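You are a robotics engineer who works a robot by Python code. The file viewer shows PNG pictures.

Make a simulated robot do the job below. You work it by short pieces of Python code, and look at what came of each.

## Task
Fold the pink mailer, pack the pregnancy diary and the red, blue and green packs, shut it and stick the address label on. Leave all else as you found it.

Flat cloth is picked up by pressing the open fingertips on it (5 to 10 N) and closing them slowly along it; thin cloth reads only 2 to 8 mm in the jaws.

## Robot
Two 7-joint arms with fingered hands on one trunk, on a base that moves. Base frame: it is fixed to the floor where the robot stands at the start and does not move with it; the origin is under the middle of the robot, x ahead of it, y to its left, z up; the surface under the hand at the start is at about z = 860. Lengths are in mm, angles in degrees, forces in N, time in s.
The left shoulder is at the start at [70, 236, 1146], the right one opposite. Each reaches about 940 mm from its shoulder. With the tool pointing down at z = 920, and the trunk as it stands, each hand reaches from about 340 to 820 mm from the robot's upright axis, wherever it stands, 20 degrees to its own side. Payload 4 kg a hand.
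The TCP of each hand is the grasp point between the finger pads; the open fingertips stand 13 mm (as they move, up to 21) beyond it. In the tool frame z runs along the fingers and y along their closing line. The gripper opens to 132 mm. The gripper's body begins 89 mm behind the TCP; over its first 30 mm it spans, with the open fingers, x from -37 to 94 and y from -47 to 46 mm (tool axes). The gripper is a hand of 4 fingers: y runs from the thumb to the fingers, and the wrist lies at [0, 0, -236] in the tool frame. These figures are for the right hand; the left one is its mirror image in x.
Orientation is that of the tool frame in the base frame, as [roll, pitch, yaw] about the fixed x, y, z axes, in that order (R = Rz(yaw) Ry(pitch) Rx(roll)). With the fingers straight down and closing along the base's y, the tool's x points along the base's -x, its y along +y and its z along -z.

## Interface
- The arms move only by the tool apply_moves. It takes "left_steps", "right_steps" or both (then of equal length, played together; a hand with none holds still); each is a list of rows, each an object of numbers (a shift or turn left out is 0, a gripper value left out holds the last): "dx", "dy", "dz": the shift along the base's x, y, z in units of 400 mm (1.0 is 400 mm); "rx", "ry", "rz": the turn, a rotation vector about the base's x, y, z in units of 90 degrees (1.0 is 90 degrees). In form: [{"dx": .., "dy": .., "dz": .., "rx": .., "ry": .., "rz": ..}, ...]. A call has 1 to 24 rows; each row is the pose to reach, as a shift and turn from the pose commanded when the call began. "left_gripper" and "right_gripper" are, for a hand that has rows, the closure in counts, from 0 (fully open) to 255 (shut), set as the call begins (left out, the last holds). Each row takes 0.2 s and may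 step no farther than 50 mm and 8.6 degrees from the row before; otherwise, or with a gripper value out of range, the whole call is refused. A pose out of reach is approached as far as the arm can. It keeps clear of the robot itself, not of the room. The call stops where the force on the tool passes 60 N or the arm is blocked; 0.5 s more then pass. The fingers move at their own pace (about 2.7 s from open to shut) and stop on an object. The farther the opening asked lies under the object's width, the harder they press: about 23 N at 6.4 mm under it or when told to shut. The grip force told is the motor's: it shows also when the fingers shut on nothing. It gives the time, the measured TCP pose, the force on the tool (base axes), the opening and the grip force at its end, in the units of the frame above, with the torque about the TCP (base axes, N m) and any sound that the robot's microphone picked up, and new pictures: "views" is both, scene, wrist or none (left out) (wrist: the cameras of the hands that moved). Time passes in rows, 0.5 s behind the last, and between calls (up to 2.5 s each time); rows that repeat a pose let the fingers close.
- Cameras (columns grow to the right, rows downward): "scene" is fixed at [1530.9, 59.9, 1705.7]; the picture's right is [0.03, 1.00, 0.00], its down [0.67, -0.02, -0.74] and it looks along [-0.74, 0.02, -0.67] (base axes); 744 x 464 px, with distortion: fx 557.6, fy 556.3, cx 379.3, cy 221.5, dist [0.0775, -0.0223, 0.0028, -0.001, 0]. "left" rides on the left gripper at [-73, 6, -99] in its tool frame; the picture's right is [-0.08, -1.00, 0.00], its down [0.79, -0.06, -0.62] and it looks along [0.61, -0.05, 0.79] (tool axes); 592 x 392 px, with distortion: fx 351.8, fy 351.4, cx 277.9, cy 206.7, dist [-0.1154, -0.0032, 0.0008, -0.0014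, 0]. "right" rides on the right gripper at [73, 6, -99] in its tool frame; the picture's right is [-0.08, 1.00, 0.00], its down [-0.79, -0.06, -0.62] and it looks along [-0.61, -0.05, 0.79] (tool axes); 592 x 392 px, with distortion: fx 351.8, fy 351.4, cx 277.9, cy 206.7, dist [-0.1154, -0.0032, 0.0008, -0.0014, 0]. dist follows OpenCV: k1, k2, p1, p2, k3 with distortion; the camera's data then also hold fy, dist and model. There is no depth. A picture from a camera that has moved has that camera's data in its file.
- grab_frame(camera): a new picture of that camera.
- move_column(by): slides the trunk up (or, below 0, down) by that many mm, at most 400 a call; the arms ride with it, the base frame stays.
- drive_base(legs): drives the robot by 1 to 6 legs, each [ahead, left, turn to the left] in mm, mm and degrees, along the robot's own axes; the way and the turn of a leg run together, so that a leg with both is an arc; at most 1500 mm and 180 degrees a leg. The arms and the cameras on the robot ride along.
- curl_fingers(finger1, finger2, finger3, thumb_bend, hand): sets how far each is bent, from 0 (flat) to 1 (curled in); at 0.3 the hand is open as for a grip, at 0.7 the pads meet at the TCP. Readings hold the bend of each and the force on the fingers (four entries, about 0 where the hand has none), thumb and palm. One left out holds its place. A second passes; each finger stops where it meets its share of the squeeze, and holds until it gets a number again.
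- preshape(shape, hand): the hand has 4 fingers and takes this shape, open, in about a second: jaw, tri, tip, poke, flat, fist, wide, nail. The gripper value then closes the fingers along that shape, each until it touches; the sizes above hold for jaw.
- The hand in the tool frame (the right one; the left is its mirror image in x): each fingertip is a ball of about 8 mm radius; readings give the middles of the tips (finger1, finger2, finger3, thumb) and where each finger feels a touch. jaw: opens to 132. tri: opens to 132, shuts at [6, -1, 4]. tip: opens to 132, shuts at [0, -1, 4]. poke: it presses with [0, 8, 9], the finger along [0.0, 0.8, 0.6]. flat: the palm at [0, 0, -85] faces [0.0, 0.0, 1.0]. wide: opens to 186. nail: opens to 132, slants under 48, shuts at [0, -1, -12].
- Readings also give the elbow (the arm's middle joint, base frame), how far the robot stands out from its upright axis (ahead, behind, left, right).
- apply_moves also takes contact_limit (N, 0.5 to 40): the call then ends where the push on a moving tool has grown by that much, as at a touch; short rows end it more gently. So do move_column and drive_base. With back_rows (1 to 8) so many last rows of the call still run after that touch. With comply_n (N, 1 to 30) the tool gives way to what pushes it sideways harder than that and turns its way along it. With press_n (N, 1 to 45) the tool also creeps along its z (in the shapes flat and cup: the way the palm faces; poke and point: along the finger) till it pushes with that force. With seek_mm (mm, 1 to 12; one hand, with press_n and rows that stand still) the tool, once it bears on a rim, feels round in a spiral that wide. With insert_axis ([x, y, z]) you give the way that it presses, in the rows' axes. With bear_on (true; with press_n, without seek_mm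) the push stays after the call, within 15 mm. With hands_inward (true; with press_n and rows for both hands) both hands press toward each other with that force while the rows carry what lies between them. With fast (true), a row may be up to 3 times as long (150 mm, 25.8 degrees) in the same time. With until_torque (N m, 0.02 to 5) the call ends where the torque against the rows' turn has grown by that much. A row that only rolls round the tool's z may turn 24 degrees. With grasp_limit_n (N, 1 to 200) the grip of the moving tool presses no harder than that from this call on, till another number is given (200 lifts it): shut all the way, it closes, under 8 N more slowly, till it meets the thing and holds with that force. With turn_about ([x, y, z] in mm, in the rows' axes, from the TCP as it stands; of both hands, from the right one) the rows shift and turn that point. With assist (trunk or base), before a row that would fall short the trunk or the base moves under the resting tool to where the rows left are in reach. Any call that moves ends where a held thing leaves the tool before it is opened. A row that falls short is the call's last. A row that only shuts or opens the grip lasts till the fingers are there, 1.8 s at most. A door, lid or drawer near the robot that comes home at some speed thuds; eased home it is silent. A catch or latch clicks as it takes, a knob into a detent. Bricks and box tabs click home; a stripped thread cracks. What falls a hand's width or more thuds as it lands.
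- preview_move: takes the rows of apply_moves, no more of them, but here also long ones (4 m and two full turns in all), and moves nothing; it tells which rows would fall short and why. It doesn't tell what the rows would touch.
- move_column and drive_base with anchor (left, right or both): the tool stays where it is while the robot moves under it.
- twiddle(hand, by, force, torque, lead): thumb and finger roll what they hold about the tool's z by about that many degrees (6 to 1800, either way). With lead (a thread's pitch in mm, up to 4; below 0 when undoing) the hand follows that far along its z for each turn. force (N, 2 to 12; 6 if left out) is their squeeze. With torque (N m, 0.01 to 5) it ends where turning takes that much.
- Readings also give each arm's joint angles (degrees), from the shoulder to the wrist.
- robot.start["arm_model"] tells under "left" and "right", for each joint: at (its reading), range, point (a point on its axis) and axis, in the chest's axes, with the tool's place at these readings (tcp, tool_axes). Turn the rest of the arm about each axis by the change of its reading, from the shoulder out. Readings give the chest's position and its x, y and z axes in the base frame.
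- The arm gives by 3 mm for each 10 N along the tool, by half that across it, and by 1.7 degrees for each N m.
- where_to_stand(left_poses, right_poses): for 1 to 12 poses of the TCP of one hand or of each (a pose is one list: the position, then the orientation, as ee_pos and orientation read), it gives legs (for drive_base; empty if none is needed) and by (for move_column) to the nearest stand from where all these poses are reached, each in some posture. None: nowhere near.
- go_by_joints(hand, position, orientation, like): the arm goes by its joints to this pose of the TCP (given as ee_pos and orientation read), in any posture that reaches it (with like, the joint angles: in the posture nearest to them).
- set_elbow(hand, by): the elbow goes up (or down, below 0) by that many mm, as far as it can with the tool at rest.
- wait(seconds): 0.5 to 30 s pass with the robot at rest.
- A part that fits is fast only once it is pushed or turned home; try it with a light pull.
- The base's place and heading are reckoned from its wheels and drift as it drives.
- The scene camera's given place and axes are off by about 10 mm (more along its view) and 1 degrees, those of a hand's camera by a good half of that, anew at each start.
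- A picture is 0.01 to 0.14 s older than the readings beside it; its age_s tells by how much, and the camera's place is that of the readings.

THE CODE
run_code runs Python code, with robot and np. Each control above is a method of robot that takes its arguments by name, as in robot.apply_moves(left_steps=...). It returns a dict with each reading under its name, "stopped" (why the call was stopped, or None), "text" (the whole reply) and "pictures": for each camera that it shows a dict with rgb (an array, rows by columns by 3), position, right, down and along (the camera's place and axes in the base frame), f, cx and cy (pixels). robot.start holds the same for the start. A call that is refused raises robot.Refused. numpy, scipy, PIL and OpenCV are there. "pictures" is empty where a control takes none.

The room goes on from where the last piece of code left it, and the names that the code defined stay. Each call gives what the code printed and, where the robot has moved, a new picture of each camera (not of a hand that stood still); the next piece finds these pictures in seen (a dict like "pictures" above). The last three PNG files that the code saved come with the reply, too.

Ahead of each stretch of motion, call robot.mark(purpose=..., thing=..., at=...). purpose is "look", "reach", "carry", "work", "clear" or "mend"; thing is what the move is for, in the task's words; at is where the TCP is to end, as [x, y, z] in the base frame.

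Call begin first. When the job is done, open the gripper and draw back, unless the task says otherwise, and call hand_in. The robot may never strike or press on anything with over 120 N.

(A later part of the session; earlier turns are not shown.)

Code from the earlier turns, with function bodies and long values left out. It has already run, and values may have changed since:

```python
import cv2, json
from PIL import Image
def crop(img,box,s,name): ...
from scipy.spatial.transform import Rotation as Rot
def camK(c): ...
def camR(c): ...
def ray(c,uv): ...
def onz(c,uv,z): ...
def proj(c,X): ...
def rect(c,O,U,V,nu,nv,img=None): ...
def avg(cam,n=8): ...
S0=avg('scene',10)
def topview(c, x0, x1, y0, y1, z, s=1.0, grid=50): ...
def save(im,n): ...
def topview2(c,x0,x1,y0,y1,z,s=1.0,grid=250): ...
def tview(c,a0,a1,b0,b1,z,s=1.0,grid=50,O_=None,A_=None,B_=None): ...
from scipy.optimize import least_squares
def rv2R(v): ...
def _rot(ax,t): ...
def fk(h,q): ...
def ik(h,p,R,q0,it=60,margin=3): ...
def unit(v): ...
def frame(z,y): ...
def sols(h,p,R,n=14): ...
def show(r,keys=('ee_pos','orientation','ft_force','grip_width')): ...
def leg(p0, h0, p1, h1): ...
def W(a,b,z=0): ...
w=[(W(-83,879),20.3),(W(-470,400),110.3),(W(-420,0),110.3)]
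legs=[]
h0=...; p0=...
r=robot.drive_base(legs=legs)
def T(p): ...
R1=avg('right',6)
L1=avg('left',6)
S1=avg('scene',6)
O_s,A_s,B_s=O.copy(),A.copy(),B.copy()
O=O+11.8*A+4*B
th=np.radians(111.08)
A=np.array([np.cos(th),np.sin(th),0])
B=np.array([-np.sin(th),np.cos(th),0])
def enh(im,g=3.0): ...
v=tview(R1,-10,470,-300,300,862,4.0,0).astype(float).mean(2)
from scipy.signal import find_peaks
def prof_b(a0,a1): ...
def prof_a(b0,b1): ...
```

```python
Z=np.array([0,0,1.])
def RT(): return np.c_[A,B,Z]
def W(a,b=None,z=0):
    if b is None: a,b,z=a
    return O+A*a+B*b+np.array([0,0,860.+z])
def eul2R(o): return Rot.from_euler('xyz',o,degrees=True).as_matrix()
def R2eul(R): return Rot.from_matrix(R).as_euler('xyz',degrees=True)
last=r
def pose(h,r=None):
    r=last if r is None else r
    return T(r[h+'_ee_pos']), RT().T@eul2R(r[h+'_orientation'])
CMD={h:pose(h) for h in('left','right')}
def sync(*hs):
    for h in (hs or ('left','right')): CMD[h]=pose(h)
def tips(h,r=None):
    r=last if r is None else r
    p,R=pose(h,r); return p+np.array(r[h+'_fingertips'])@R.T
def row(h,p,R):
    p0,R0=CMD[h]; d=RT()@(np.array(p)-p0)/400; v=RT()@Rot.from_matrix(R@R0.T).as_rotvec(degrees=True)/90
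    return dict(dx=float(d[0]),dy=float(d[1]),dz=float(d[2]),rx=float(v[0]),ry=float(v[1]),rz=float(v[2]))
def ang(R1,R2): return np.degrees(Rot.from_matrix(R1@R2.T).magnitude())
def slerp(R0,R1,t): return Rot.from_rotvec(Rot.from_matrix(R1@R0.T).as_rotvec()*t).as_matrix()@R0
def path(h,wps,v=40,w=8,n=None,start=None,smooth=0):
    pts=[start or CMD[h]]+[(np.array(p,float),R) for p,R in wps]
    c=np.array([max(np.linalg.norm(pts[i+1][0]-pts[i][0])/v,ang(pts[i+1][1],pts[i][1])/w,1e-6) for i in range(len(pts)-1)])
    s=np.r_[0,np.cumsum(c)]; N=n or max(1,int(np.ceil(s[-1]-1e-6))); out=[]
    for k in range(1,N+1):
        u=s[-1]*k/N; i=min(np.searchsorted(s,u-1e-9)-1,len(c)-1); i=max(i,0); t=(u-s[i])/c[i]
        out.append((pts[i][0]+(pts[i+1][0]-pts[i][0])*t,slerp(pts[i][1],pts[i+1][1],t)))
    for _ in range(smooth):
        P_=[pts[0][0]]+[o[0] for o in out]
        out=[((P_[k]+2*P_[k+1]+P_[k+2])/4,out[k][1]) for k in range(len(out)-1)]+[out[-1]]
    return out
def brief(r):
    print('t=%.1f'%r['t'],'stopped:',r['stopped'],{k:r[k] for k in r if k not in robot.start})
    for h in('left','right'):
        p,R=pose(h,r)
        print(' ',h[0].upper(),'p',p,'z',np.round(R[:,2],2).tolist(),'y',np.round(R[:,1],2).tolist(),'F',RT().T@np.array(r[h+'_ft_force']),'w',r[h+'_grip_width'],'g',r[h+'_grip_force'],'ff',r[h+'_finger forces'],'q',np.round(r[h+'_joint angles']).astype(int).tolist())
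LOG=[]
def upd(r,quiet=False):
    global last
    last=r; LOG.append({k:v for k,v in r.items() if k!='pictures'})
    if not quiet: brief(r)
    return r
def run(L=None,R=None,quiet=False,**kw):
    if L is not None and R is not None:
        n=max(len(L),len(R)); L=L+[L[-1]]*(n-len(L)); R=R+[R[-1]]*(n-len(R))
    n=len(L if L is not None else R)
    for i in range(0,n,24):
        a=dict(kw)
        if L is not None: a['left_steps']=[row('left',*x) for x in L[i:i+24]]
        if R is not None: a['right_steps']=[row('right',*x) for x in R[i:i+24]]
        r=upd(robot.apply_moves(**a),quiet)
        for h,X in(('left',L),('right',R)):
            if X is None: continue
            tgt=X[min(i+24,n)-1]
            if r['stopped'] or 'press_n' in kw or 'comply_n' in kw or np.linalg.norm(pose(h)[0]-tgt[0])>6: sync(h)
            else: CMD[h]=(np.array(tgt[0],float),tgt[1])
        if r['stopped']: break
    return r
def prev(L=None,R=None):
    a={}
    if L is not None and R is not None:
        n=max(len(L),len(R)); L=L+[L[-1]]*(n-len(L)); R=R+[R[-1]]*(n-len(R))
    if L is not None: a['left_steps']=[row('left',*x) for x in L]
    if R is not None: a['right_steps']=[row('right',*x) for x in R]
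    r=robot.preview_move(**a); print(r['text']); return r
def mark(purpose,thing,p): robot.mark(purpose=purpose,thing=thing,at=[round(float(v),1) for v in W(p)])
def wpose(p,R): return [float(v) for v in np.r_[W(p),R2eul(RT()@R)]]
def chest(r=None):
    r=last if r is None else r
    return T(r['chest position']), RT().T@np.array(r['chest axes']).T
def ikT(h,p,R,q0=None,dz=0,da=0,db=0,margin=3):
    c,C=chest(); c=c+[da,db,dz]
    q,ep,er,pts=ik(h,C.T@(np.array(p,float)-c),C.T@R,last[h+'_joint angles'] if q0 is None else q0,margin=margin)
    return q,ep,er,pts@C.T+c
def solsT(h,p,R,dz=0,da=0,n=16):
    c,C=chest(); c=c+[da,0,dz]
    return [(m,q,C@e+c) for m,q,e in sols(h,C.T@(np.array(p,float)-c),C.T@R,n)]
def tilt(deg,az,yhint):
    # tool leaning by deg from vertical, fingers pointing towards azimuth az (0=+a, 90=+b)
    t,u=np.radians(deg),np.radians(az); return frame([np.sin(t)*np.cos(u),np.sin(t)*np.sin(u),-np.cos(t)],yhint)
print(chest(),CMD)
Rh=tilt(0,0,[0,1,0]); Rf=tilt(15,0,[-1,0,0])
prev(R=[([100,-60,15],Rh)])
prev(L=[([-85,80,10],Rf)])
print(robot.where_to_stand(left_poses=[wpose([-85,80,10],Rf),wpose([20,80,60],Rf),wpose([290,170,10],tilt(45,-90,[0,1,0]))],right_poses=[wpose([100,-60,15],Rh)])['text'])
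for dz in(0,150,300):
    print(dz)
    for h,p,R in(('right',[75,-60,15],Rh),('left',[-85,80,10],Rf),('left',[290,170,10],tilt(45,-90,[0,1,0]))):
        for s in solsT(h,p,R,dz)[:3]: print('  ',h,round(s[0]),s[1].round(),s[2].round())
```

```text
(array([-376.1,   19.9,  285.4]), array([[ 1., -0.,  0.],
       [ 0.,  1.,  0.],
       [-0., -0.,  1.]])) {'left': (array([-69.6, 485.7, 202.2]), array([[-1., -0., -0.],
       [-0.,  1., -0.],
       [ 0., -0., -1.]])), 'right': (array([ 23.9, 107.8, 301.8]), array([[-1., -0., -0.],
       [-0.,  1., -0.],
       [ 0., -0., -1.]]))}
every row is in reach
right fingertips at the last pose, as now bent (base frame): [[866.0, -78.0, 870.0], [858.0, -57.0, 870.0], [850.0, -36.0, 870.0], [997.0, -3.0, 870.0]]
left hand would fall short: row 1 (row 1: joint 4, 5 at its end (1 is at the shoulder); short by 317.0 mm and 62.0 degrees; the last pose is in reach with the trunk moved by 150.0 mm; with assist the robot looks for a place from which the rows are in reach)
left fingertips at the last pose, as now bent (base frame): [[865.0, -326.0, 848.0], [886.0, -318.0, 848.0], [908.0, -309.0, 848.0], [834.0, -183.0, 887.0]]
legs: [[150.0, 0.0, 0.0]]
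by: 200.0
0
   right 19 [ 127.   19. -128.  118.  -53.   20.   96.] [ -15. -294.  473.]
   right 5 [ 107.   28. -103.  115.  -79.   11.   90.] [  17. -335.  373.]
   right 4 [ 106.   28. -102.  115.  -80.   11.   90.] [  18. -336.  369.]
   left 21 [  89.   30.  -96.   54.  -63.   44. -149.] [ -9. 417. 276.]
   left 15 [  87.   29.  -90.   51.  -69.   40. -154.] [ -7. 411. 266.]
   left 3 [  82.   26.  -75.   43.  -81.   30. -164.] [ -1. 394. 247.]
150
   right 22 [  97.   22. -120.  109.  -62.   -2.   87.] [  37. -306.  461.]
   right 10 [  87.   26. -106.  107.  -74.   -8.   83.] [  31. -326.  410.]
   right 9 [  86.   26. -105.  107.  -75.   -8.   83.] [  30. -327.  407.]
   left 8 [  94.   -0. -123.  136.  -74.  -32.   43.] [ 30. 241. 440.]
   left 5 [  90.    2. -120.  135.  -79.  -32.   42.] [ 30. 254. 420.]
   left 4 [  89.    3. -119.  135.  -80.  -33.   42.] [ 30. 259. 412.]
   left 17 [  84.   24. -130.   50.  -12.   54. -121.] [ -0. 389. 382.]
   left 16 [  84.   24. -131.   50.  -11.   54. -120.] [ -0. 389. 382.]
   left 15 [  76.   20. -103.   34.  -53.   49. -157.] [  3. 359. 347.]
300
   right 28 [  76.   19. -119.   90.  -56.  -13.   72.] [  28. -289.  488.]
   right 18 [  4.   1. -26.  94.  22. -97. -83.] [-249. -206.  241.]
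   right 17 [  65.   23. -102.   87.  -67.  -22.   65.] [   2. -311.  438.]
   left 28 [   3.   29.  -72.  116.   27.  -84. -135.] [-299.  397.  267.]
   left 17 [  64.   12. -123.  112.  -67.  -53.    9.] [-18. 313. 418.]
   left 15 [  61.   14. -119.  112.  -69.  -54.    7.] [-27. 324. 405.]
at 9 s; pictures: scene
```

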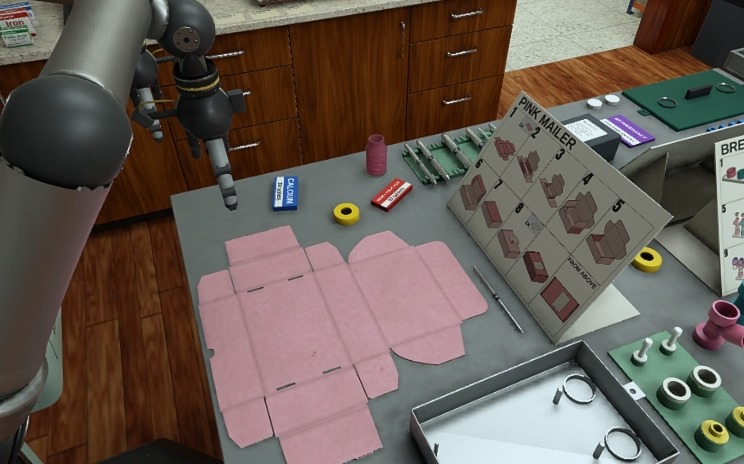

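```python
def manifold(h,p,R,dz=0,da=0,n=60,top=8):
    S=solsT(h,p,R,dz,da,n); out=[]
    for s in S:
        if all(np.abs(s[1]-o[1]).max()>14 for o in out): out.append(s)
    for s in out[:top]: print('   ',h,'m',round(s[0]),s[1].round(),'elbow',s[2].round())
    return out
for dz in(220,300):
    print('dz',dz)
    for nm,h,p,R in(('hold','right',[75,-60,15],Rh),('front','left',[-85,80,10],Rf),('over','left',[30,80,60],tilt(0,0,[-1,0,0])),('back','left',[290,170,10],tilt(45,-90,[0,1,0])),('side','right',[50,-270,10],tilt(30,90,[0,-1,0]))):
        print(' ',nm); manifold(h,p,R,dz,n=40,top=6)
```

```text
dz 220
  hold
    right m 9 [  73.   26. -100.   99.  -75.  -18.   74.] elbow [  17. -325.  406.]
    right m 6 [   4.   -1.  -20.  105.    1. -109.  -68.] elbow [-247. -195.  162.]
    right m 5 [   2.   -8.  -10.  105.  -23. -110.  -55.] elbow [-256. -158.  165.]
    right m 3 [  11.    8.  -37.  104.   37. -112.  -87.] elbow [-209. -242.  170.]
    right m 3 [   3.  -14.   -2.  103.  -41. -112.  -46.] elbow [-254. -125.  172.]
  front
    left m 16 [-16.  11. -32. 127. -53. -99. -96.] elbow [-387.  301.  167.]
    left m 16 [  13.   32.  -80.  128.   32.  -97. -133.] elbow [-247.  414.  203.]
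    left m 16 [  -9.   21.  -45.  128.  -27.  -97. -107.] elbow [-355.  358.  174.]
    left m 15 [   1.   29.  -63.  129.    6.  -96. -121.] elbow [-302.  401.  189.]
    left m 14 [  32.   28. -104.  126.   67. -101. -146.] elbow [-160.  400.  230.]
    left m 10 [  80.    4. -126.  126.  -74.  -42.   31.] elbow [ 21. 267. 425.]
  over
    left m 20 [  99.   10. -127.  110.  -53.   -3.    4.] elbow [ 25. 306. 543.]
    left m 14 [  86.   17. -111.  108.  -70.  -10.   -3.] elbow [ 17. 344. 472.]
    left m 3 [ 112.   -2. -144.  112.  -33.    3.   12.] elbow [ 14. 238. 609.]
  back
    left m 25 [  71.   15. -122.   28.  -22.   60. -135.] elbow [ -3. 335. 379.]
    left m 17 [ 57.  -6.  50.  22.  30. -86.  37.] elbow [-15. 257. 334.]
    left m 15 [ 52.  -8.  48.  31.  12. -91.  54.] elbow [-30. 243. 310.]
    left m 13 [ 54.   2.  46.  15. -35. -82.  96.] elbow [-27. 302. 319.]
    left m 11 [  68.    9. -118.   13.  -35.   65. -148.] elbow [ -3. 293. 362.]
    left m 6 [  72.   16. -141.   30.   15.   60. -102.] elbow [ -5. 344. 379.]
  side
    right m 16 [  45.   71.  -75.  100.  -52.   10. -156.] elbow [-181. -530.  413.]
    right m 13 [  32.   69.  -57.   99.  -58.    7. -159.] elbow [-193. -526.  390.]
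    right m 8 [  93.   66. -139.  103.  -27.   17. -144.] elbow [-127. -518.  492.]
    right m 8 [ 89.   0. 134.  96.  76.  -3. -95.] elbow [  49. -225.  478.]
    right m 7 [  14.   61.  -29.   97.  -72.   -1. -165.] elbow [-215. -507.  335.]
dz 300
  hold
    right m 27 [  76.   19. -120.   90.  -55.  -13.   73.] elbow [  29. -287.  490.]
    right m 18 [  2.  -1. -18.  95.  -6. -97. -64.] elbow [-258. -195.  240.]
    right m 18 [  3.   1. -25.  94.  15. -97. -78.] elbow [-253. -204.  241.]
    right m 18 [  2.  -3. -14.  94. -20. -97. -54.] elbow [-258. -187.  241.]
    right m 17 [  4.  -6.  -7.  91. -46. -98. -35.] elbow [-248. -171.  244.]
    right m 16 [   8.    3.  -35.   91.   51.  -99. -104.] elbow [-226. -210.  245.]
  front
    left m 29 [   3.   28.  -73.  115.   35.  -84. -142.] elbow [-298.  393.  265.]
    left m 28 [   2.   29.  -69.  116.   15.  -84. -126.] elbow [-300.  402.  269.]
    left m 28 [   2.   30.  -63.  116.   -9.  -84. -106.] elbow [-299.  403.  270.]
    left m 10 [  75.    1. -137.  114.  -56.  -46.   19.] elbow [ 12. 253. 473.]
    left m 9 [  9.  23. -58. 111. -75. -82. -47.] elbow [-255.  371.  262.]
    left m 8 [-24.  -6. -41. 111.  76. -61. 135.] elbow [-435.  191.  263.]
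  over
    left m 17 [  75.   16. -111.   98.  -67.  -18.  -12.] elbow [  5. 338. 485.]
    left m 10 [  -1.   -4.  -23.  103.  -16. -105. -144.] elbow [-294.  221.  239.]
    left m 7 [   3.    4.  -37.  103.   20. -105. -165.] elbow [-272.  260.  240.]
    left m 6 [ 63.  19. -95.  96. -78. -26. -17.] elbow [-21. 352. 431.]
    left m 4 [  17.   10.  -58.   98.   67. -111.  168.] elbow [-204.  295.  258.]
    left m 3 [   0.  -20.   -1.   98.  -69. -112. -114.] elbow [-281.  138.  259.]
  back
  side
    right m 22 [  69.   62. -121.   90.  -26.   17. -150.] elbow [-118. -502.  505.]
    right m 13 [  49.   64.  -91.   89.  -40.   12. -159.] elbow [-151. -508.  469.]
    right m 6 [  33.   62.  -67.   87.  -50.    8. -166.] elbow [-176. -505.  436.]
    right m 6 [  13.  -16.   49.   91.    6. -109.   42.] elbow [-206. -139.  258.]
    right m 6 [  81.   57. -141.   91.  -13.   19. -142.] elbow [ -88. -487.  530.]
    right m 5 [  11.  -13.   42.   91.   21. -110.   33.] elbow [-214. -153.  253.]
at 9 s; pictures: none, as the robot has not moved
```

```python
# --- mailer model (box coords: a ahead, b left, z up; z=0 mid-card) ---
BD=153.5
def Ra(d): return _rot(np.array([1.,0,0]),np.radians(d))
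def Rb(d): return _rot(np.array([0,1.,0]),np.radians(d))
def Rz(d): return _rot(np.array([0,0,1.]),np.radians(d))
PAN={}
def addp(n,par,hp,ax,poly): PAN[n]=(par,np.array(hp+[0.]),np.array(ax,float),np.c_[np.array(poly,float),np.zeros(len(poly))])
addp('base',None,[0,0],[1,0,0],[[0,120.5],[BD,120.5],[BD,-120.5],[0,-120.5]])
addp('front','base',[0,0],[0,1,0],[[0,117],[-74,117],[-74,10],[-64,0],[-74,-10],[-74,-117],[0,-117]])
addp('back','base',[BD,0],[0,-1,0],[[BD,117],[227.5,117],[227.5,-117],[BD,-117]])
addp('lid','back',[227.5,0],[0,-1,0],[[227.5,110],[377,110],[377,-110],[227.5,-110]])
addp('tuck','lid',[377,0],[0,-1,0],[[377,105],[425,105],[439,99],[444.5,85],[444.5,-85],[439,-99],[425,-105],[377,-105]])
for s,n in((1,'L'),(-1,'R')):
    m=lambda P_:[[p[0],p[1]*s] for p in P_]
    addp('ef'+n,'front',[0,117*s],[s,0,0],m([[-3,117],[-4,190],[-56,190],[-69,166],[-72,117]]))
    addp('eb'+n,'back',[0,117*s],[s,0,0],m([[156.5,117],[157.5,190],[210,190],[222.5,166],[225.5,117]]))
    addp('out'+n,'base',[0,120.5*s],[s,0,0],m([[-1,120.5],[-1,194.3],[154.5,194.3],[154.5,120.5]]))
    addp('top'+n,'out'+n,[0,194.3*s],[s,0,0],m([[2,194.3],[2,200.6],[151.5,200.6],[151.5,194.3]]))
    addp('in'+n,'top'+n,[0,200.6*s],[s,0,0],m([[2,200.6],[5.5,273],[22,273],[24,275.5],[49,275.5],[51,273],[102.5,273],[104.5,275.5],[129.5,275.5],[131.5,273],[148,273],[151.5,200.6]]))
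    addp('df'+n,'lid',[0,110*s],[s,0,0],m([[229,110],[234,127],[246,143],[268,161],[293,174],[348,174],[370,110]]))
    addp('s1'+n,'base',[0,0],[1,0,0],m([[20.5,112.5],[52,112.5],[52,116.5],[20.5,116.5]]))
    addp('s2'+n,'base',[0,0],[1,0,0],m([[102,112.5],[133.5,112.5],[133.5,116.5],[102,116.5]]))
ST=dict(a=0.,b=0.,yaw=0.,z=1.)
def ptf(n,st):
    par,hp,ax,_=PAN[n]
    if par is None: return Rz(st['yaw'])@Rb(st.get('pitch',0))@Ra(st.get('roll',0)),np.array([st['a'],st['b'],st['z']])
    R0_,t0=ptf(par,st); Ri=_rot(ax,np.radians(st.get(n,0.)))
    return R0_@Ri,t0+R0_@(hp-Ri@hp)
def ppt(n,p,st=None):
    R_,t=ptf(n,st or ST); return np.array(p,float)@R_.T+t
def WW(P_): P_=np.array(P_,float); return O+P_@RT().T+[0,0,860.]
def overlay(c,st=None,s=2,only=None,extra=None,gam=1.0):
    st=st or ST
    im=cv2.resize(c['rgb'],None,fx=s,fy=s,interpolation=cv2.INTER_CUBIC)
    if gam!=1: im=(255*(im/255.)**gam).astype(np.uint8)
    for n in (only if only is not None else PAN):
        P_=ppt(n,PAN[n][3],st); P_=np.vstack([P_,P_[:1]])
        Q=np.vstack([np.linspace(P_[i],P_[i+1],8) for i in range(len(P_)-1)])
        uv=proj(c,WW(Q)); ok=uv[:,0]>-999; uv=(uv+0.5)*s-0.5
        for i in range(len(uv)-1):
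            if ok[i] and ok[i+1]: cv2.line(im,tuple(np.int32(uv[i]*8)),tuple(np.int32(uv[i+1]*8)),(0,255,255),1,cv2.LINE_AA,3)
    if extra is not None:
        for u in proj(c,WW(extra)): cv2.drawMarker(im,tuple(np.int32((u+0.5)*s-0.5)),(0,255,0),cv2.MARKER_CROSS,9,1)
    return im
# align scene camera to R1 by the pink outline
def pinkness(im): f=im.astype(np.float32); return (f[...,0]-f[...,1])/(f.sum(2)/3+20)
def adj(c,x):
    d=dict(c); Rr=rv2R(np.array(x[3:6])/1000); d['position']=c['position']+np.array(x[:3])
    for k in('right','down','along'): d[k]=Rr@c[k]
    return d
from scipy.ndimage import map_coordinates
aa,bb=np.meshgrid(np.arange(5,455,2.),np.arange(-255,285,2.),indexing='ij'); G=WW(np.c_[aa.ravel(),bb.ravel(),np.full(aa.size,2.)])
def samp(im,uv): return map_coordinates(im,[uv[:,1],uv[:,0]],order=1,mode='nearest')
okm=~((bb.ravel()<-130)&(aa.ravel()>190))&~((bb.ravel()>215)&(aa.ravel()>170))&(bb.ravel()>-215)
x=np.r_[(O-O_s),0,0,0]
for sg in(4,2,1):
    ref=samp(cv2.GaussianBlur(pinkness(R1['rgb']),(0,0),sg*1.3),proj(R1,G)); im=cv2.GaussianBlur(pinkness(S0['rgb']),(0,0),sg)
    def res(x):
        v=samp(im,proj(adj(S0,x),G))[okm]; k=np.polyfit(v,ref[okm],1); return np.r_[(np.polyval(k,v)-ref[okm])*10,(x[:3]-(O-O_s))*0.03]
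    x=least_squares(res,x,diff_step=None,x_scale=1.0,method='lm').x
print(x); SX=x.copy()
def SC(c): return adj(c,SX)
a_=tview(SC(S0),-100,480,-300,300,862,2.2,0); b_=tview(R1,-100,480,-300,300,862,2.2,0)
pa=np.clip(pinkness(a_)/0.25,0,1); pb=np.clip(pinkness(b_)/0.25,0,1)
save((np.dstack([pa,pb,pb])*255).astype(np.uint8),'a.png')
save(overlay(SC(S0),s=3)[600:,500:1600],'b.png'); save(overlay(R1,s=2),'c.png')
```

```text
[-13.3   3.6   0.1  11.6  -0.    6.5]
at 9 s; pictures: a.png, b.png, c.png
```

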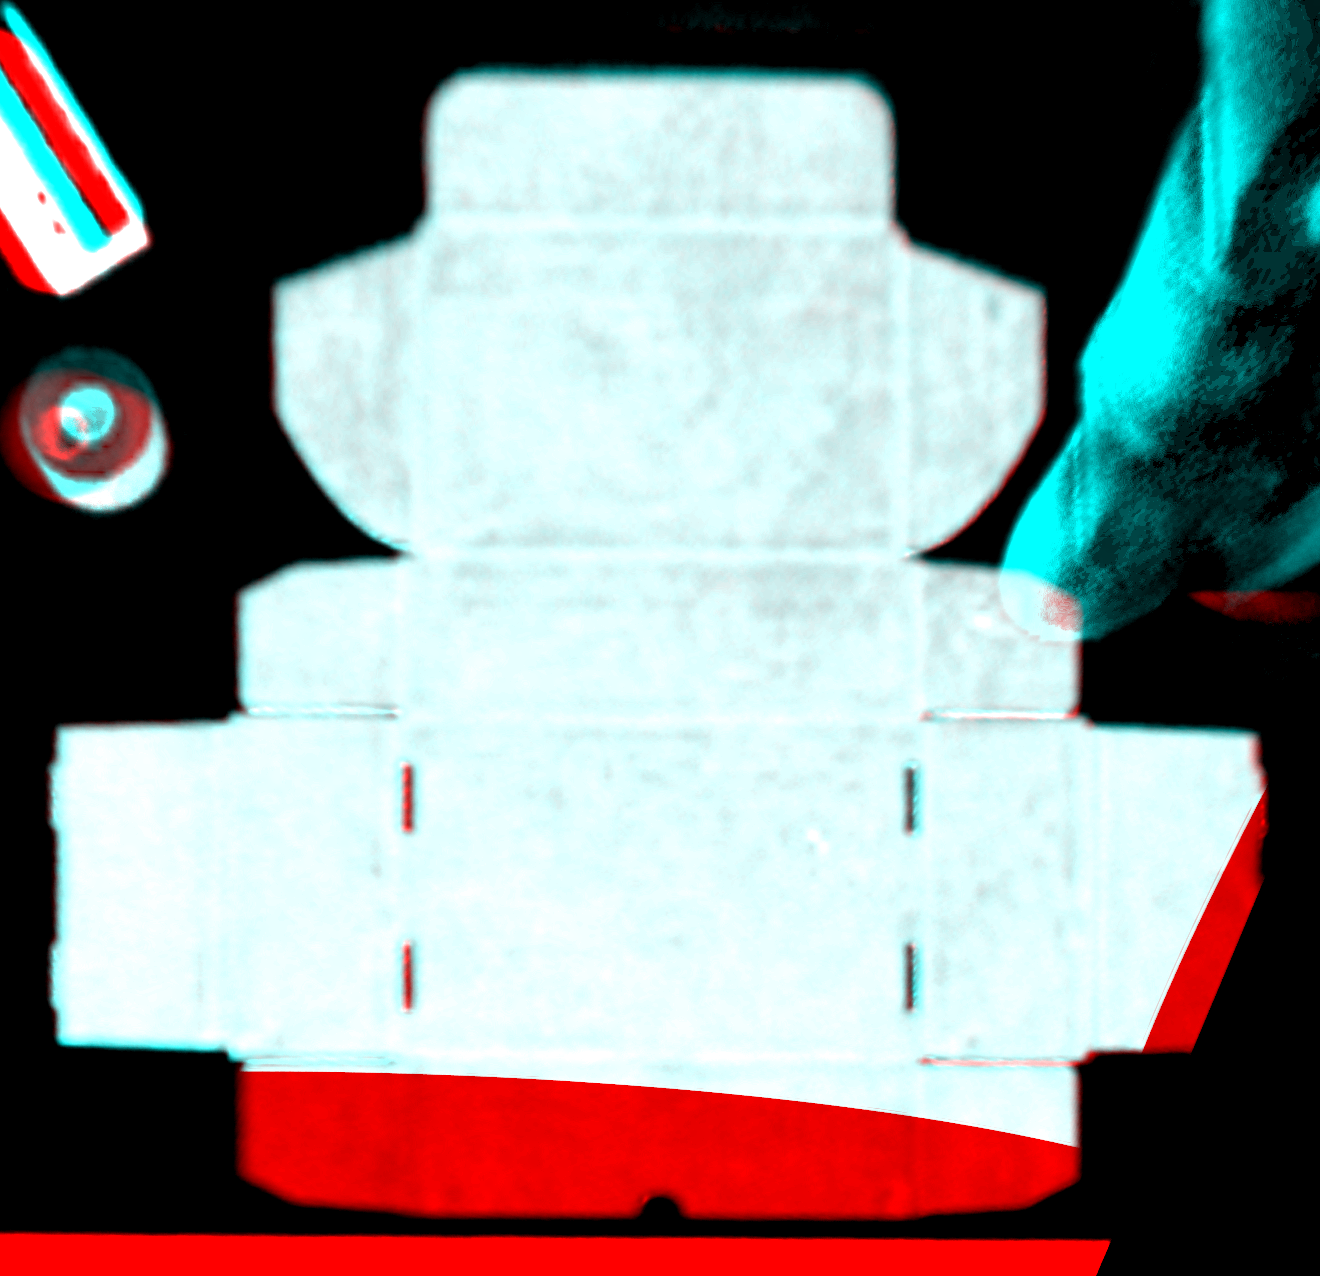

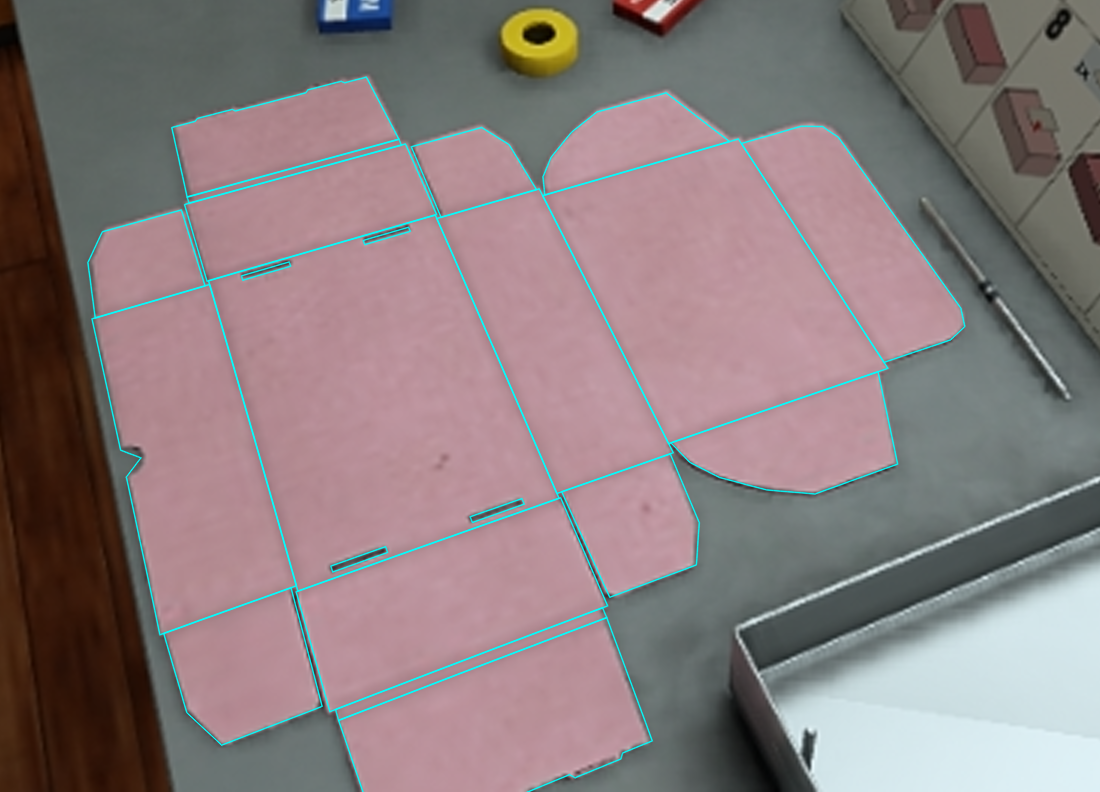

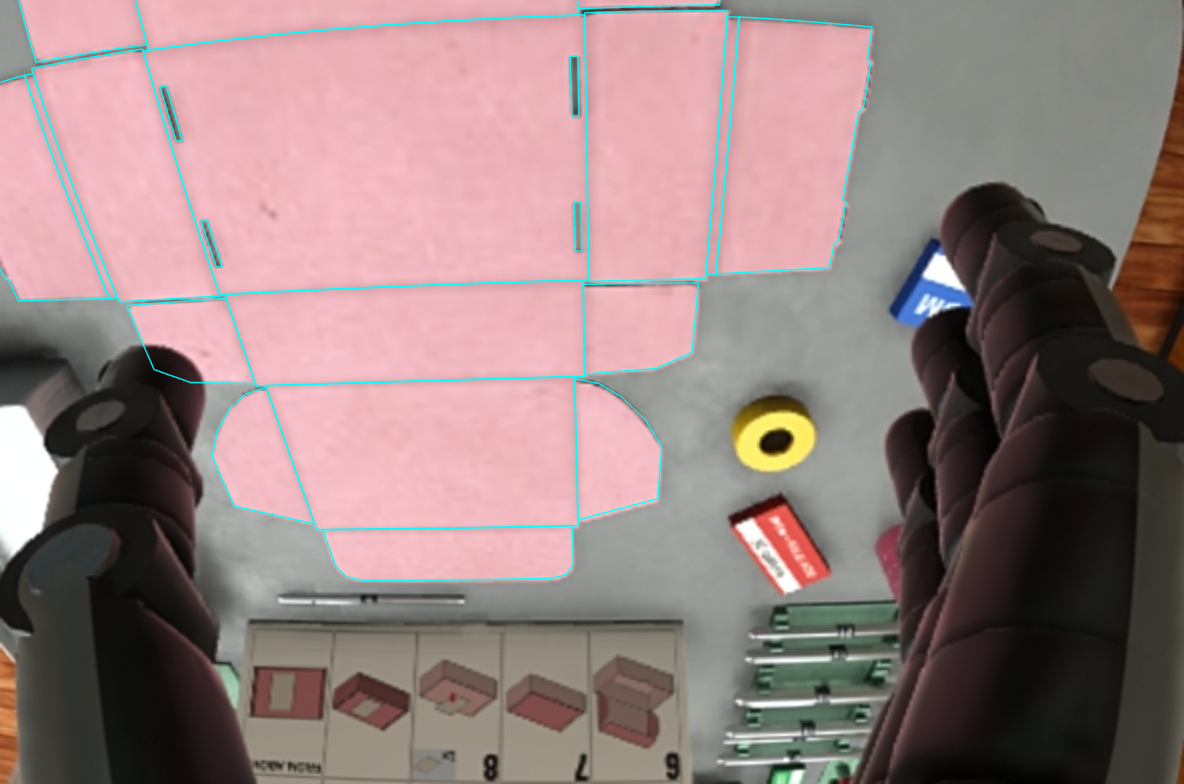

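```python
def gam(im,g=0.5): return (255*(im/255.)**g).astype(np.uint8)
def zoom(c,box,s,g=0.5):
    im=c['rgb'][box[1]:box[3],box[0]:box[2]]; return gam(cv2.resize(im,None,fx=s,fy=s,interpolation=cv2.INTER_CUBIC),g)
def toolplane(c,h,r,x,y0,y1,z0,z1,s=8):
    p=np.array(r[h+'_ee_pos']); R=eul2R(r[h+'_orientation'])
    im=gam(rect(c,p+R@np.array([x,y0,z0]),R[:,1]/s,R[:,2]/s,int((y1-y0)*s),int((z1-z0)*s)),0.5).copy()
    for y in range(int(np.ceil(y0/10))*10,int(y1),10):
        for z in range(int(np.ceil(z0/10))*10,int(z1),10): cv2.drawMarker(im,(int((y-y0)*s),int((z-z0)*s)),(0,255,0),cv2.MARKER_CROSS,5,1)
        cv2.putText(im,str(y),(int((y-y0)*s)-8,12),0,0.4,(255,255,0),1)
    for z in range(int(np.ceil(z0/10))*10,int(z1),10): cv2.putText(im,str(z),(2,int((z-z0)*s)+4),0,0.4,(255,255,0),1)
    return im
save(np.hstack([toolplane(R1,'right',last,0,-105,-35,-80,30,8),toolplane(R1,'right',last,23,30,100,-80,30,8)]),'a.png')
save(np.hstack([zoom(S0,(320,20,420,80),8),zoom(S0,(485,40,585,100),8)]),'b.png')
save(zoom(S1,(180,120,260,220),10),'c.png')
```

```text
at 9 s; pictures: a.png, b.png, c.png
```

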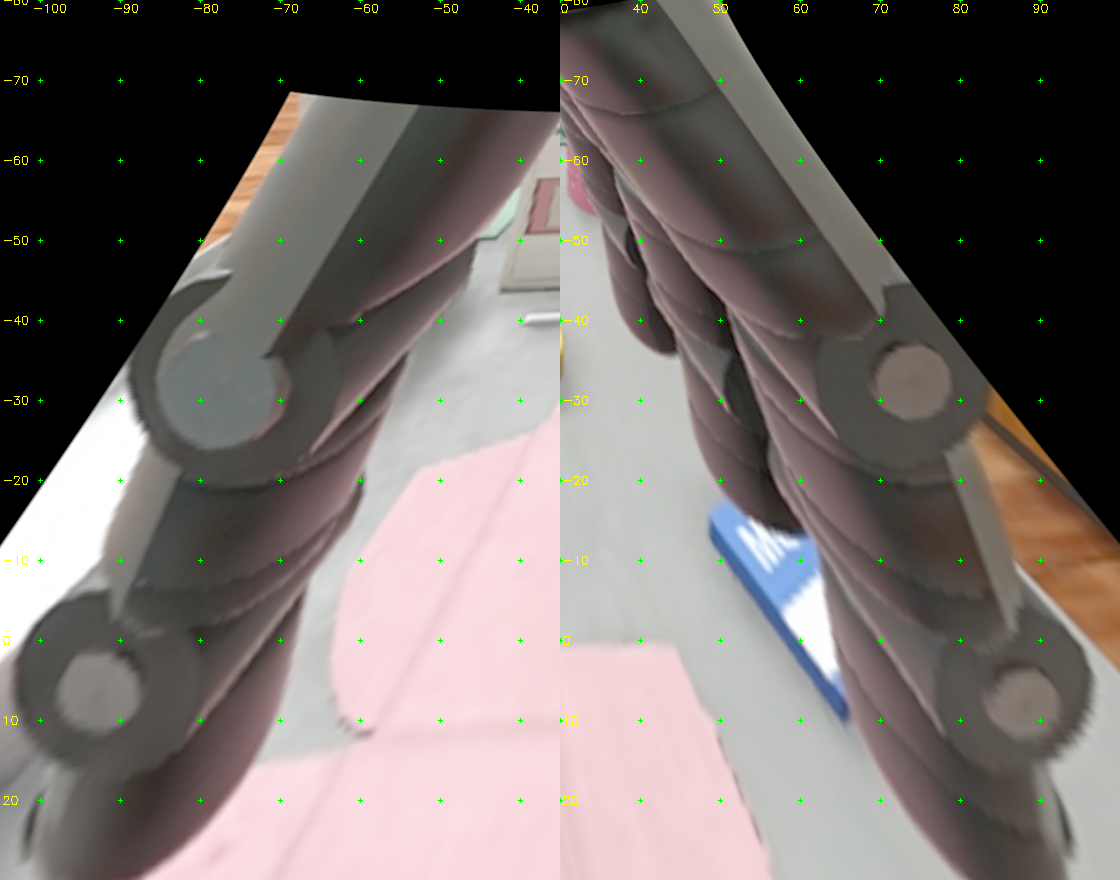

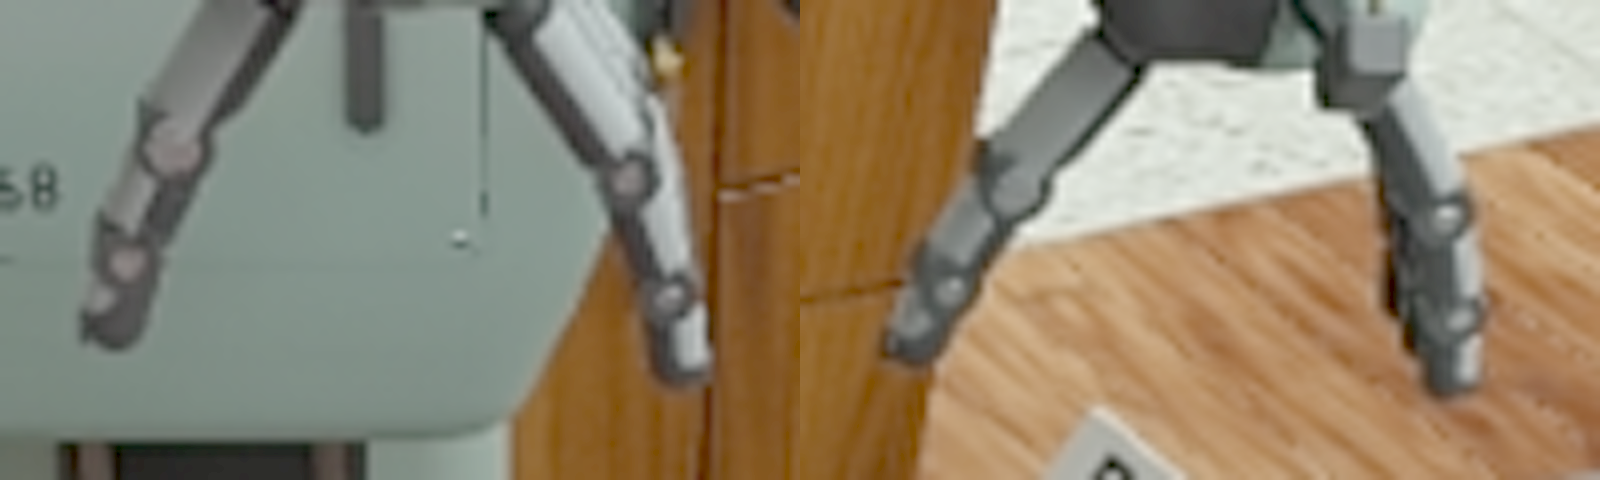

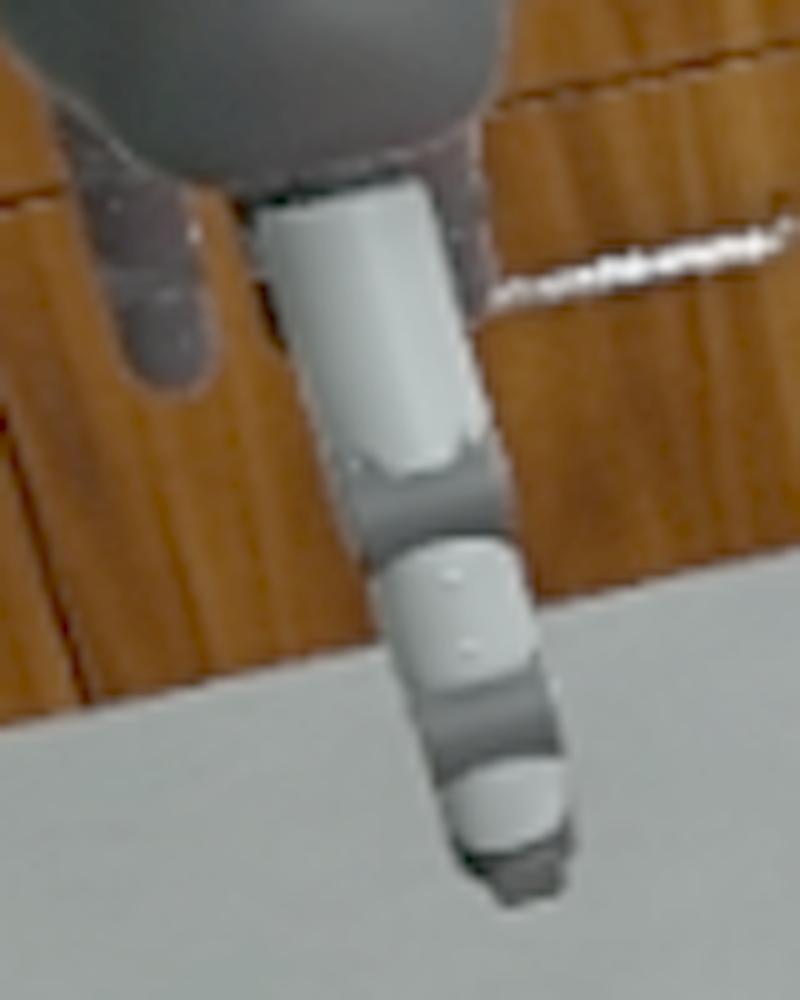

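```python
def best_manifold(h,p,R,dz,da,n=30,top=4): return manifold(h,p,R,dz,da,n,top)
TIPF=np.array([0,42,14.])
def backpose(th,sl,r=45,b=95,a0=-133+BD,off=9,tip=TIPF):
    t=np.radians(th); er=np.array([np.cos(t),0,np.sin(t)]); n=np.array([np.sin(t),0,-np.cos(t)]); s=np.radians(sl)
    R=frame(-np.array([0,1,0])*np.cos(s)-er*np.sin(s),n); p=np.array([a0,b,1])+er*r+n*off
    return p-R@tip,R
def frontpose(th,sl,r=45,b=95,a0=-133,off=9,tip=TIPF):
    t=np.radians(th); er=np.array([-np.cos(t),0,np.sin(t)]); n=np.array([-np.sin(t),0,-np.cos(t)]); s=np.radians(sl)
    R=frame(-np.array([0,1,0])*np.cos(s)-er*np.sin(s),n); p=np.array([a0,b,1])+er*r+n*off
    return p-R@tip,R
Rb0=tilt(78,-90,[0,0,-1]); pb0=np.array([60,95,12])-Rb0@TIPF
for da,dz in((-110,100),(-110,220)):
    print('da',da,'dz',dz)
    for nm,h,(p,R) in(('hold','right',([-76,0,15],tilt(0,0,[-1,0,0]))),('lever','right',([-80,0,15],tilt(20,0,[-1,0,0]))),('b0','left',(pb0,Rb0)),('b60','left',backpose(60,20)),('b120','left',backpose(120,25)),('f0','left',frontpose(0,20)),('f120','left',frontpose(120,40))):
        print(' ',nm); best_manifold(h,p,R,dz,da)
```

```text
da -110 dz 100
  hold
    right m 21 [ 112.    9. -126.  116.  -52.    6.   14.] elbow [ -78. -229.  496.]
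    right m 7 [  93.   17. -104.  113.  -77.   -3.    7.] elbow [ -65. -274.  395.]
  lever
    right m 14 [ 104.    6. -119.  126.  -70.  -21.   30.] elbow [ -67. -209.  457.]
  b0
    left m 42 [  64.   48.  -93.   83.  -16.   50. -130.] elbow [-207.  501.  272.]
    left m 32 [  76.   46. -115.   84.    9.   50. -115.] elbow [-187.  495.  308.]
    left m 11 [  42.   37.  -45.   75.  -65.   37. -161.] elbow [-227.  456.  183.]
    left m 11 [  85.   40. -136.   81.   34.   47. -100.] elbow [-160.  473.  337.]
  b60
    left m 15 [ 49.  41. -56.  78. -69.  41. 139.] elbow [-214.  473.  217.]
    left m 11 [ 69.  48. -94.  86. -31.  53. 161.] elbow [-201.  504.  294.]
    left m 5 [  91.   41. -139.   87.   23.   54. -167.] elbow [-161.  479.  368.]
  b120
    left m 34 [ 13.  49. -29. 110. -50.  13.  93.] elbow [-360.  511.  158.]
    left m 32 [ 24.  58. -49. 112. -34.  17.  99.] elbow [-338.  543.  209.]
    left m 32 [ 42.  63. -74. 112. -20.  19. 104.] elbow [-311.  558.  255.]
    left m 31 [ 57.  64. -94. 113. -10.  20. 108.] elbow [-291.  560.  286.]
  f0
    left m 22 [  38.   71. -110.  122.   27.   31. -145.] elbow [-362.  577.  267.]
    left m 22 [  22.   72.  -91.  122.   20.   31. -147.] elbow [-389.  578.  258.]
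    left m 22 [   3.   71.  -68.  122.   10.   32. -150.] elbow [-421.  575.  245.]
    left m 21 [  51.   68. -126.  122.   35.   30. -143.] elbow [-335.  573.  274.]
  f120
    left m 13 [ 53.  47. -64.  98. -71.  28. -32.] elbow [-224.  498.  240.]
    left m 11 [  99.   43. -136.  104.  -13.   43.   -7.] elbow [-170.  489.  405.]
da -110 dz 220
  hold
    right m 24 [  87.   11. -120.  103.  -60.   -9.    2.] elbow [ -63. -242.  472.]
    right m 11 [  98.    2. -136.  105.  -43.   -2.   10.] elbow [ -62. -193.  535.]
    right m 9 [  74.   17. -103.  100.  -75.  -18.   -5.] elbow [ -80. -271.  404.]
    right m 5 [   1.   -4.  -27.  107.   -8. -110. -143.] elbow [-375. -177.  161.]
  lever
    right m 21 [   7.   19.  -54.  117.    4.  -94. -126.] elbow [-344. -304.  175.]
    right m 20 [   4.   16.  -46.  116.  -16.  -95. -114.] elbow [-361. -288.  168.]
    right m 20 [  10.   21.  -60.  116.   18.  -95. -134.] elbow [-329. -310.  180.]
    right m 20 [   2.   13.  -40.  116.  -31.  -95. -105.] elbow [-370. -273.  164.]
  b0
    left m 39 [  57.   36. -101.   63.   -4.   58. -133.] elbow [-189.  446.  338.]
    left m 34 [  61.   35. -113.   62.   16.   58. -118.] elbow [-178.  441.  348.]
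    left m 17 [  64.   30. -130.   56.   44.   54.  -97.] elbow [-162.  420.  351.]
    left m 14 [  50.   34.  -79.   58.  -37.   56. -158.] elbow [-198.  434.  313.]
  b60
    left m 24 [ 53.  33. -77.  58. -60.  52. 127.] elbow [-188.  432.  325.]
    left m 6 [  73.   32. -137.   66.   34.   58. -166.] elbow [-150.  433.  393.]
    left m 3 [ 48.  27. -58.  47. -81.  40. 110.] elbow [-185.  400.  301.]
  b120
    left m 51 [ 24.  50. -61.  93. -28.  23.  86.] elbow [-325.  510.  291.]
    left m 50 [ 34.  53. -76.  94. -17.  25.  92.] elbow [-303.  520.  316.]
    left m 35 [ 11.  41. -35.  91. -49.  17.  75.] elbow [-358.  474.  242.]
    left m 30 [  60.   51. -117.   94.   11.   26.  108.] elbow [-239.  517.  373.]
  f0
    left m 24 [  15.   58.  -89.   99.   22.   42. -148.] elbow [-383.  534.  300.]
    left m 20 [  40.   51. -127.   96.   51.   35. -134.] elbow [-303.  517.  311.]
    left m 11 [  -5.   54.  -56.   99.   -3.   43. -161.] elbow [-443.  522.  280.]
    left m 5 [  47.   45. -142.   93.   64.   30. -128.] elbow [-266.  496.  312.]
  f120
    left m 30 [  73.   41. -117.   87.  -28.   41.  -25.] elbow [-171.  472.  411.]
    left m 16 [ 47.  39. -70.  80. -68.  26. -48.] elbow [-220.  462.  316.]
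    left m 9 [  84.   35. -138.   89.   -5.   43.  -12.] elbow [-144.  450.  450.]
    left m 3 [ 38.  35. -53.  76. -81.  17. -54.] elbow [-236.  441.  281.]
at 9 s; pictures: none, as the robot has not moved
```

```python
xy=last['robot x, y, heading']
lg=leg(xy[:2],xy[2],W(-490,0),np.degrees(th)); print(lg)
mark('reach','pink mailer',[-85,90,480])
r=upd(robot.drive_base(legs=[lg])); print(r['robot x, y, heading'],T(r['robot x, y, heading'][:2]+[860]))
r=upd(robot.move_column(by=180)); sync(); print(chest()[0])
```

```text
[-109.7, -13.3, -2.42]
t=11.1 stopped: None {}
  L p [-159.2  454.4  202.6] z [-0.0, -0.0, -1.0] y [-0.0, 1.0, -0.0] F [ 0.3  0.3 -0.9] w 131.8 g 0.0 ff [0.0, 0.0, 0.0, 0.0, 0.0, 0.1] q [16, 139, -8, 124, -70, 45, -148]
  R p [-84.3  72.4 300.9] z [-0.0, -0.0, -1.0] y [-0.0, 1.0, -0.0] F [-0.1 -0.5  0. ] w 132.0 g 0.0 ff [0.0, 0.1, 0.0, 0.0, 0.0, 0.1] q [146, -1, -101, 85, -84, 57, 84]
[1078.1, -599.8, 111.1] [-487.3   -0.7    0. ]
t=13.8 stopped: None {}
  L p [-159.   454.1  381.2] z [-0.0, -0.0, -1.0] y [-0.0, 1.0, -0.0] F [-0.4 -0.1 -0.7] w 131.8 g 0.0 ff [0.1, 0.0, 0.1, 0.1, 0.0, 0.1] q [17, 139, -8, 124, -70, 45, -148]
  R p [-83.3  72.2 479.6] z [-0.0, -0.0, -1.0] y [-0.0, 1.0, -0.0] F [-0.2 -0.3  0.4] w 132.0 g 0.0 ff [0.0, 0.0, 0.0, 0.1, 0.1, 0.0] q [146, -1, -101, 86, -84, 57, 84]
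[-485.     2.   464.5]
at 14 s; pictures: scene, right, left
```

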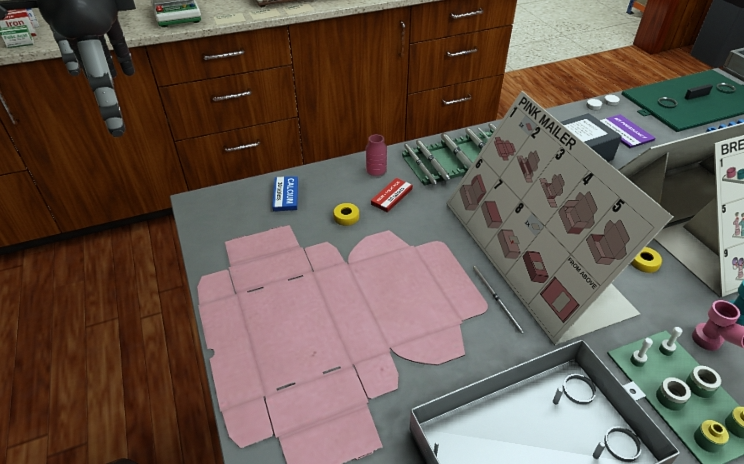

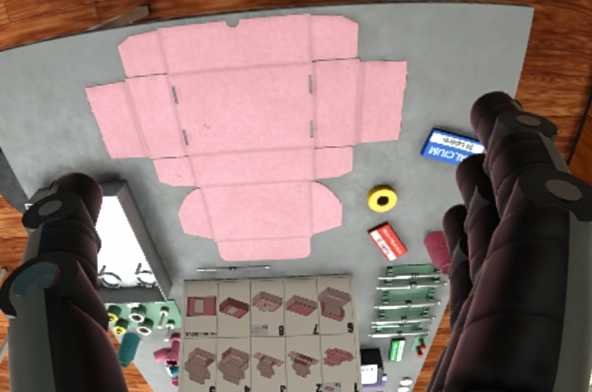

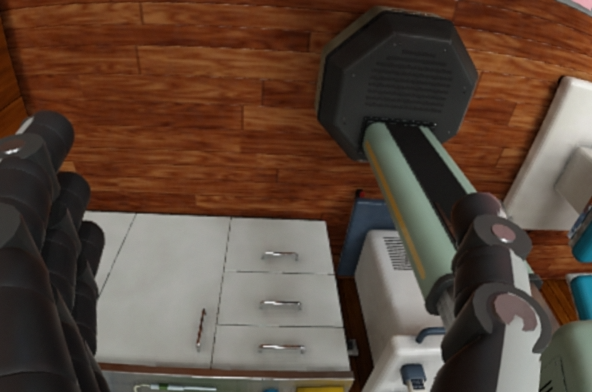

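```python
R2=avg('right',6)
save(tview(R2,-120,480,-300,380,862,2.0,50),'a.png'); save(overlay(R2,s=3)[:900,200:1500],'b.png')
Rh=tilt(0,0,[-1,0,0])
pR=path('right',[([0,30,250],slerp(CMD['right'][1],Rh,0.6)),([57,0,90],Rh),([57,0,40],Rh)],v=40,w=8,smooth=2); print(len(pR)); prev(R=pR)
```

```text
13
every row is in reach
right fingertips at the last pose, as now bent (base frame): [[932.0, -154.0, 897.0], [911.0, -163.0, 897.0], [889.0, -171.0, 897.0], [857.0, -24.0, 898.0]]
at 14 s; pictures: scene, a.png, b.png
```

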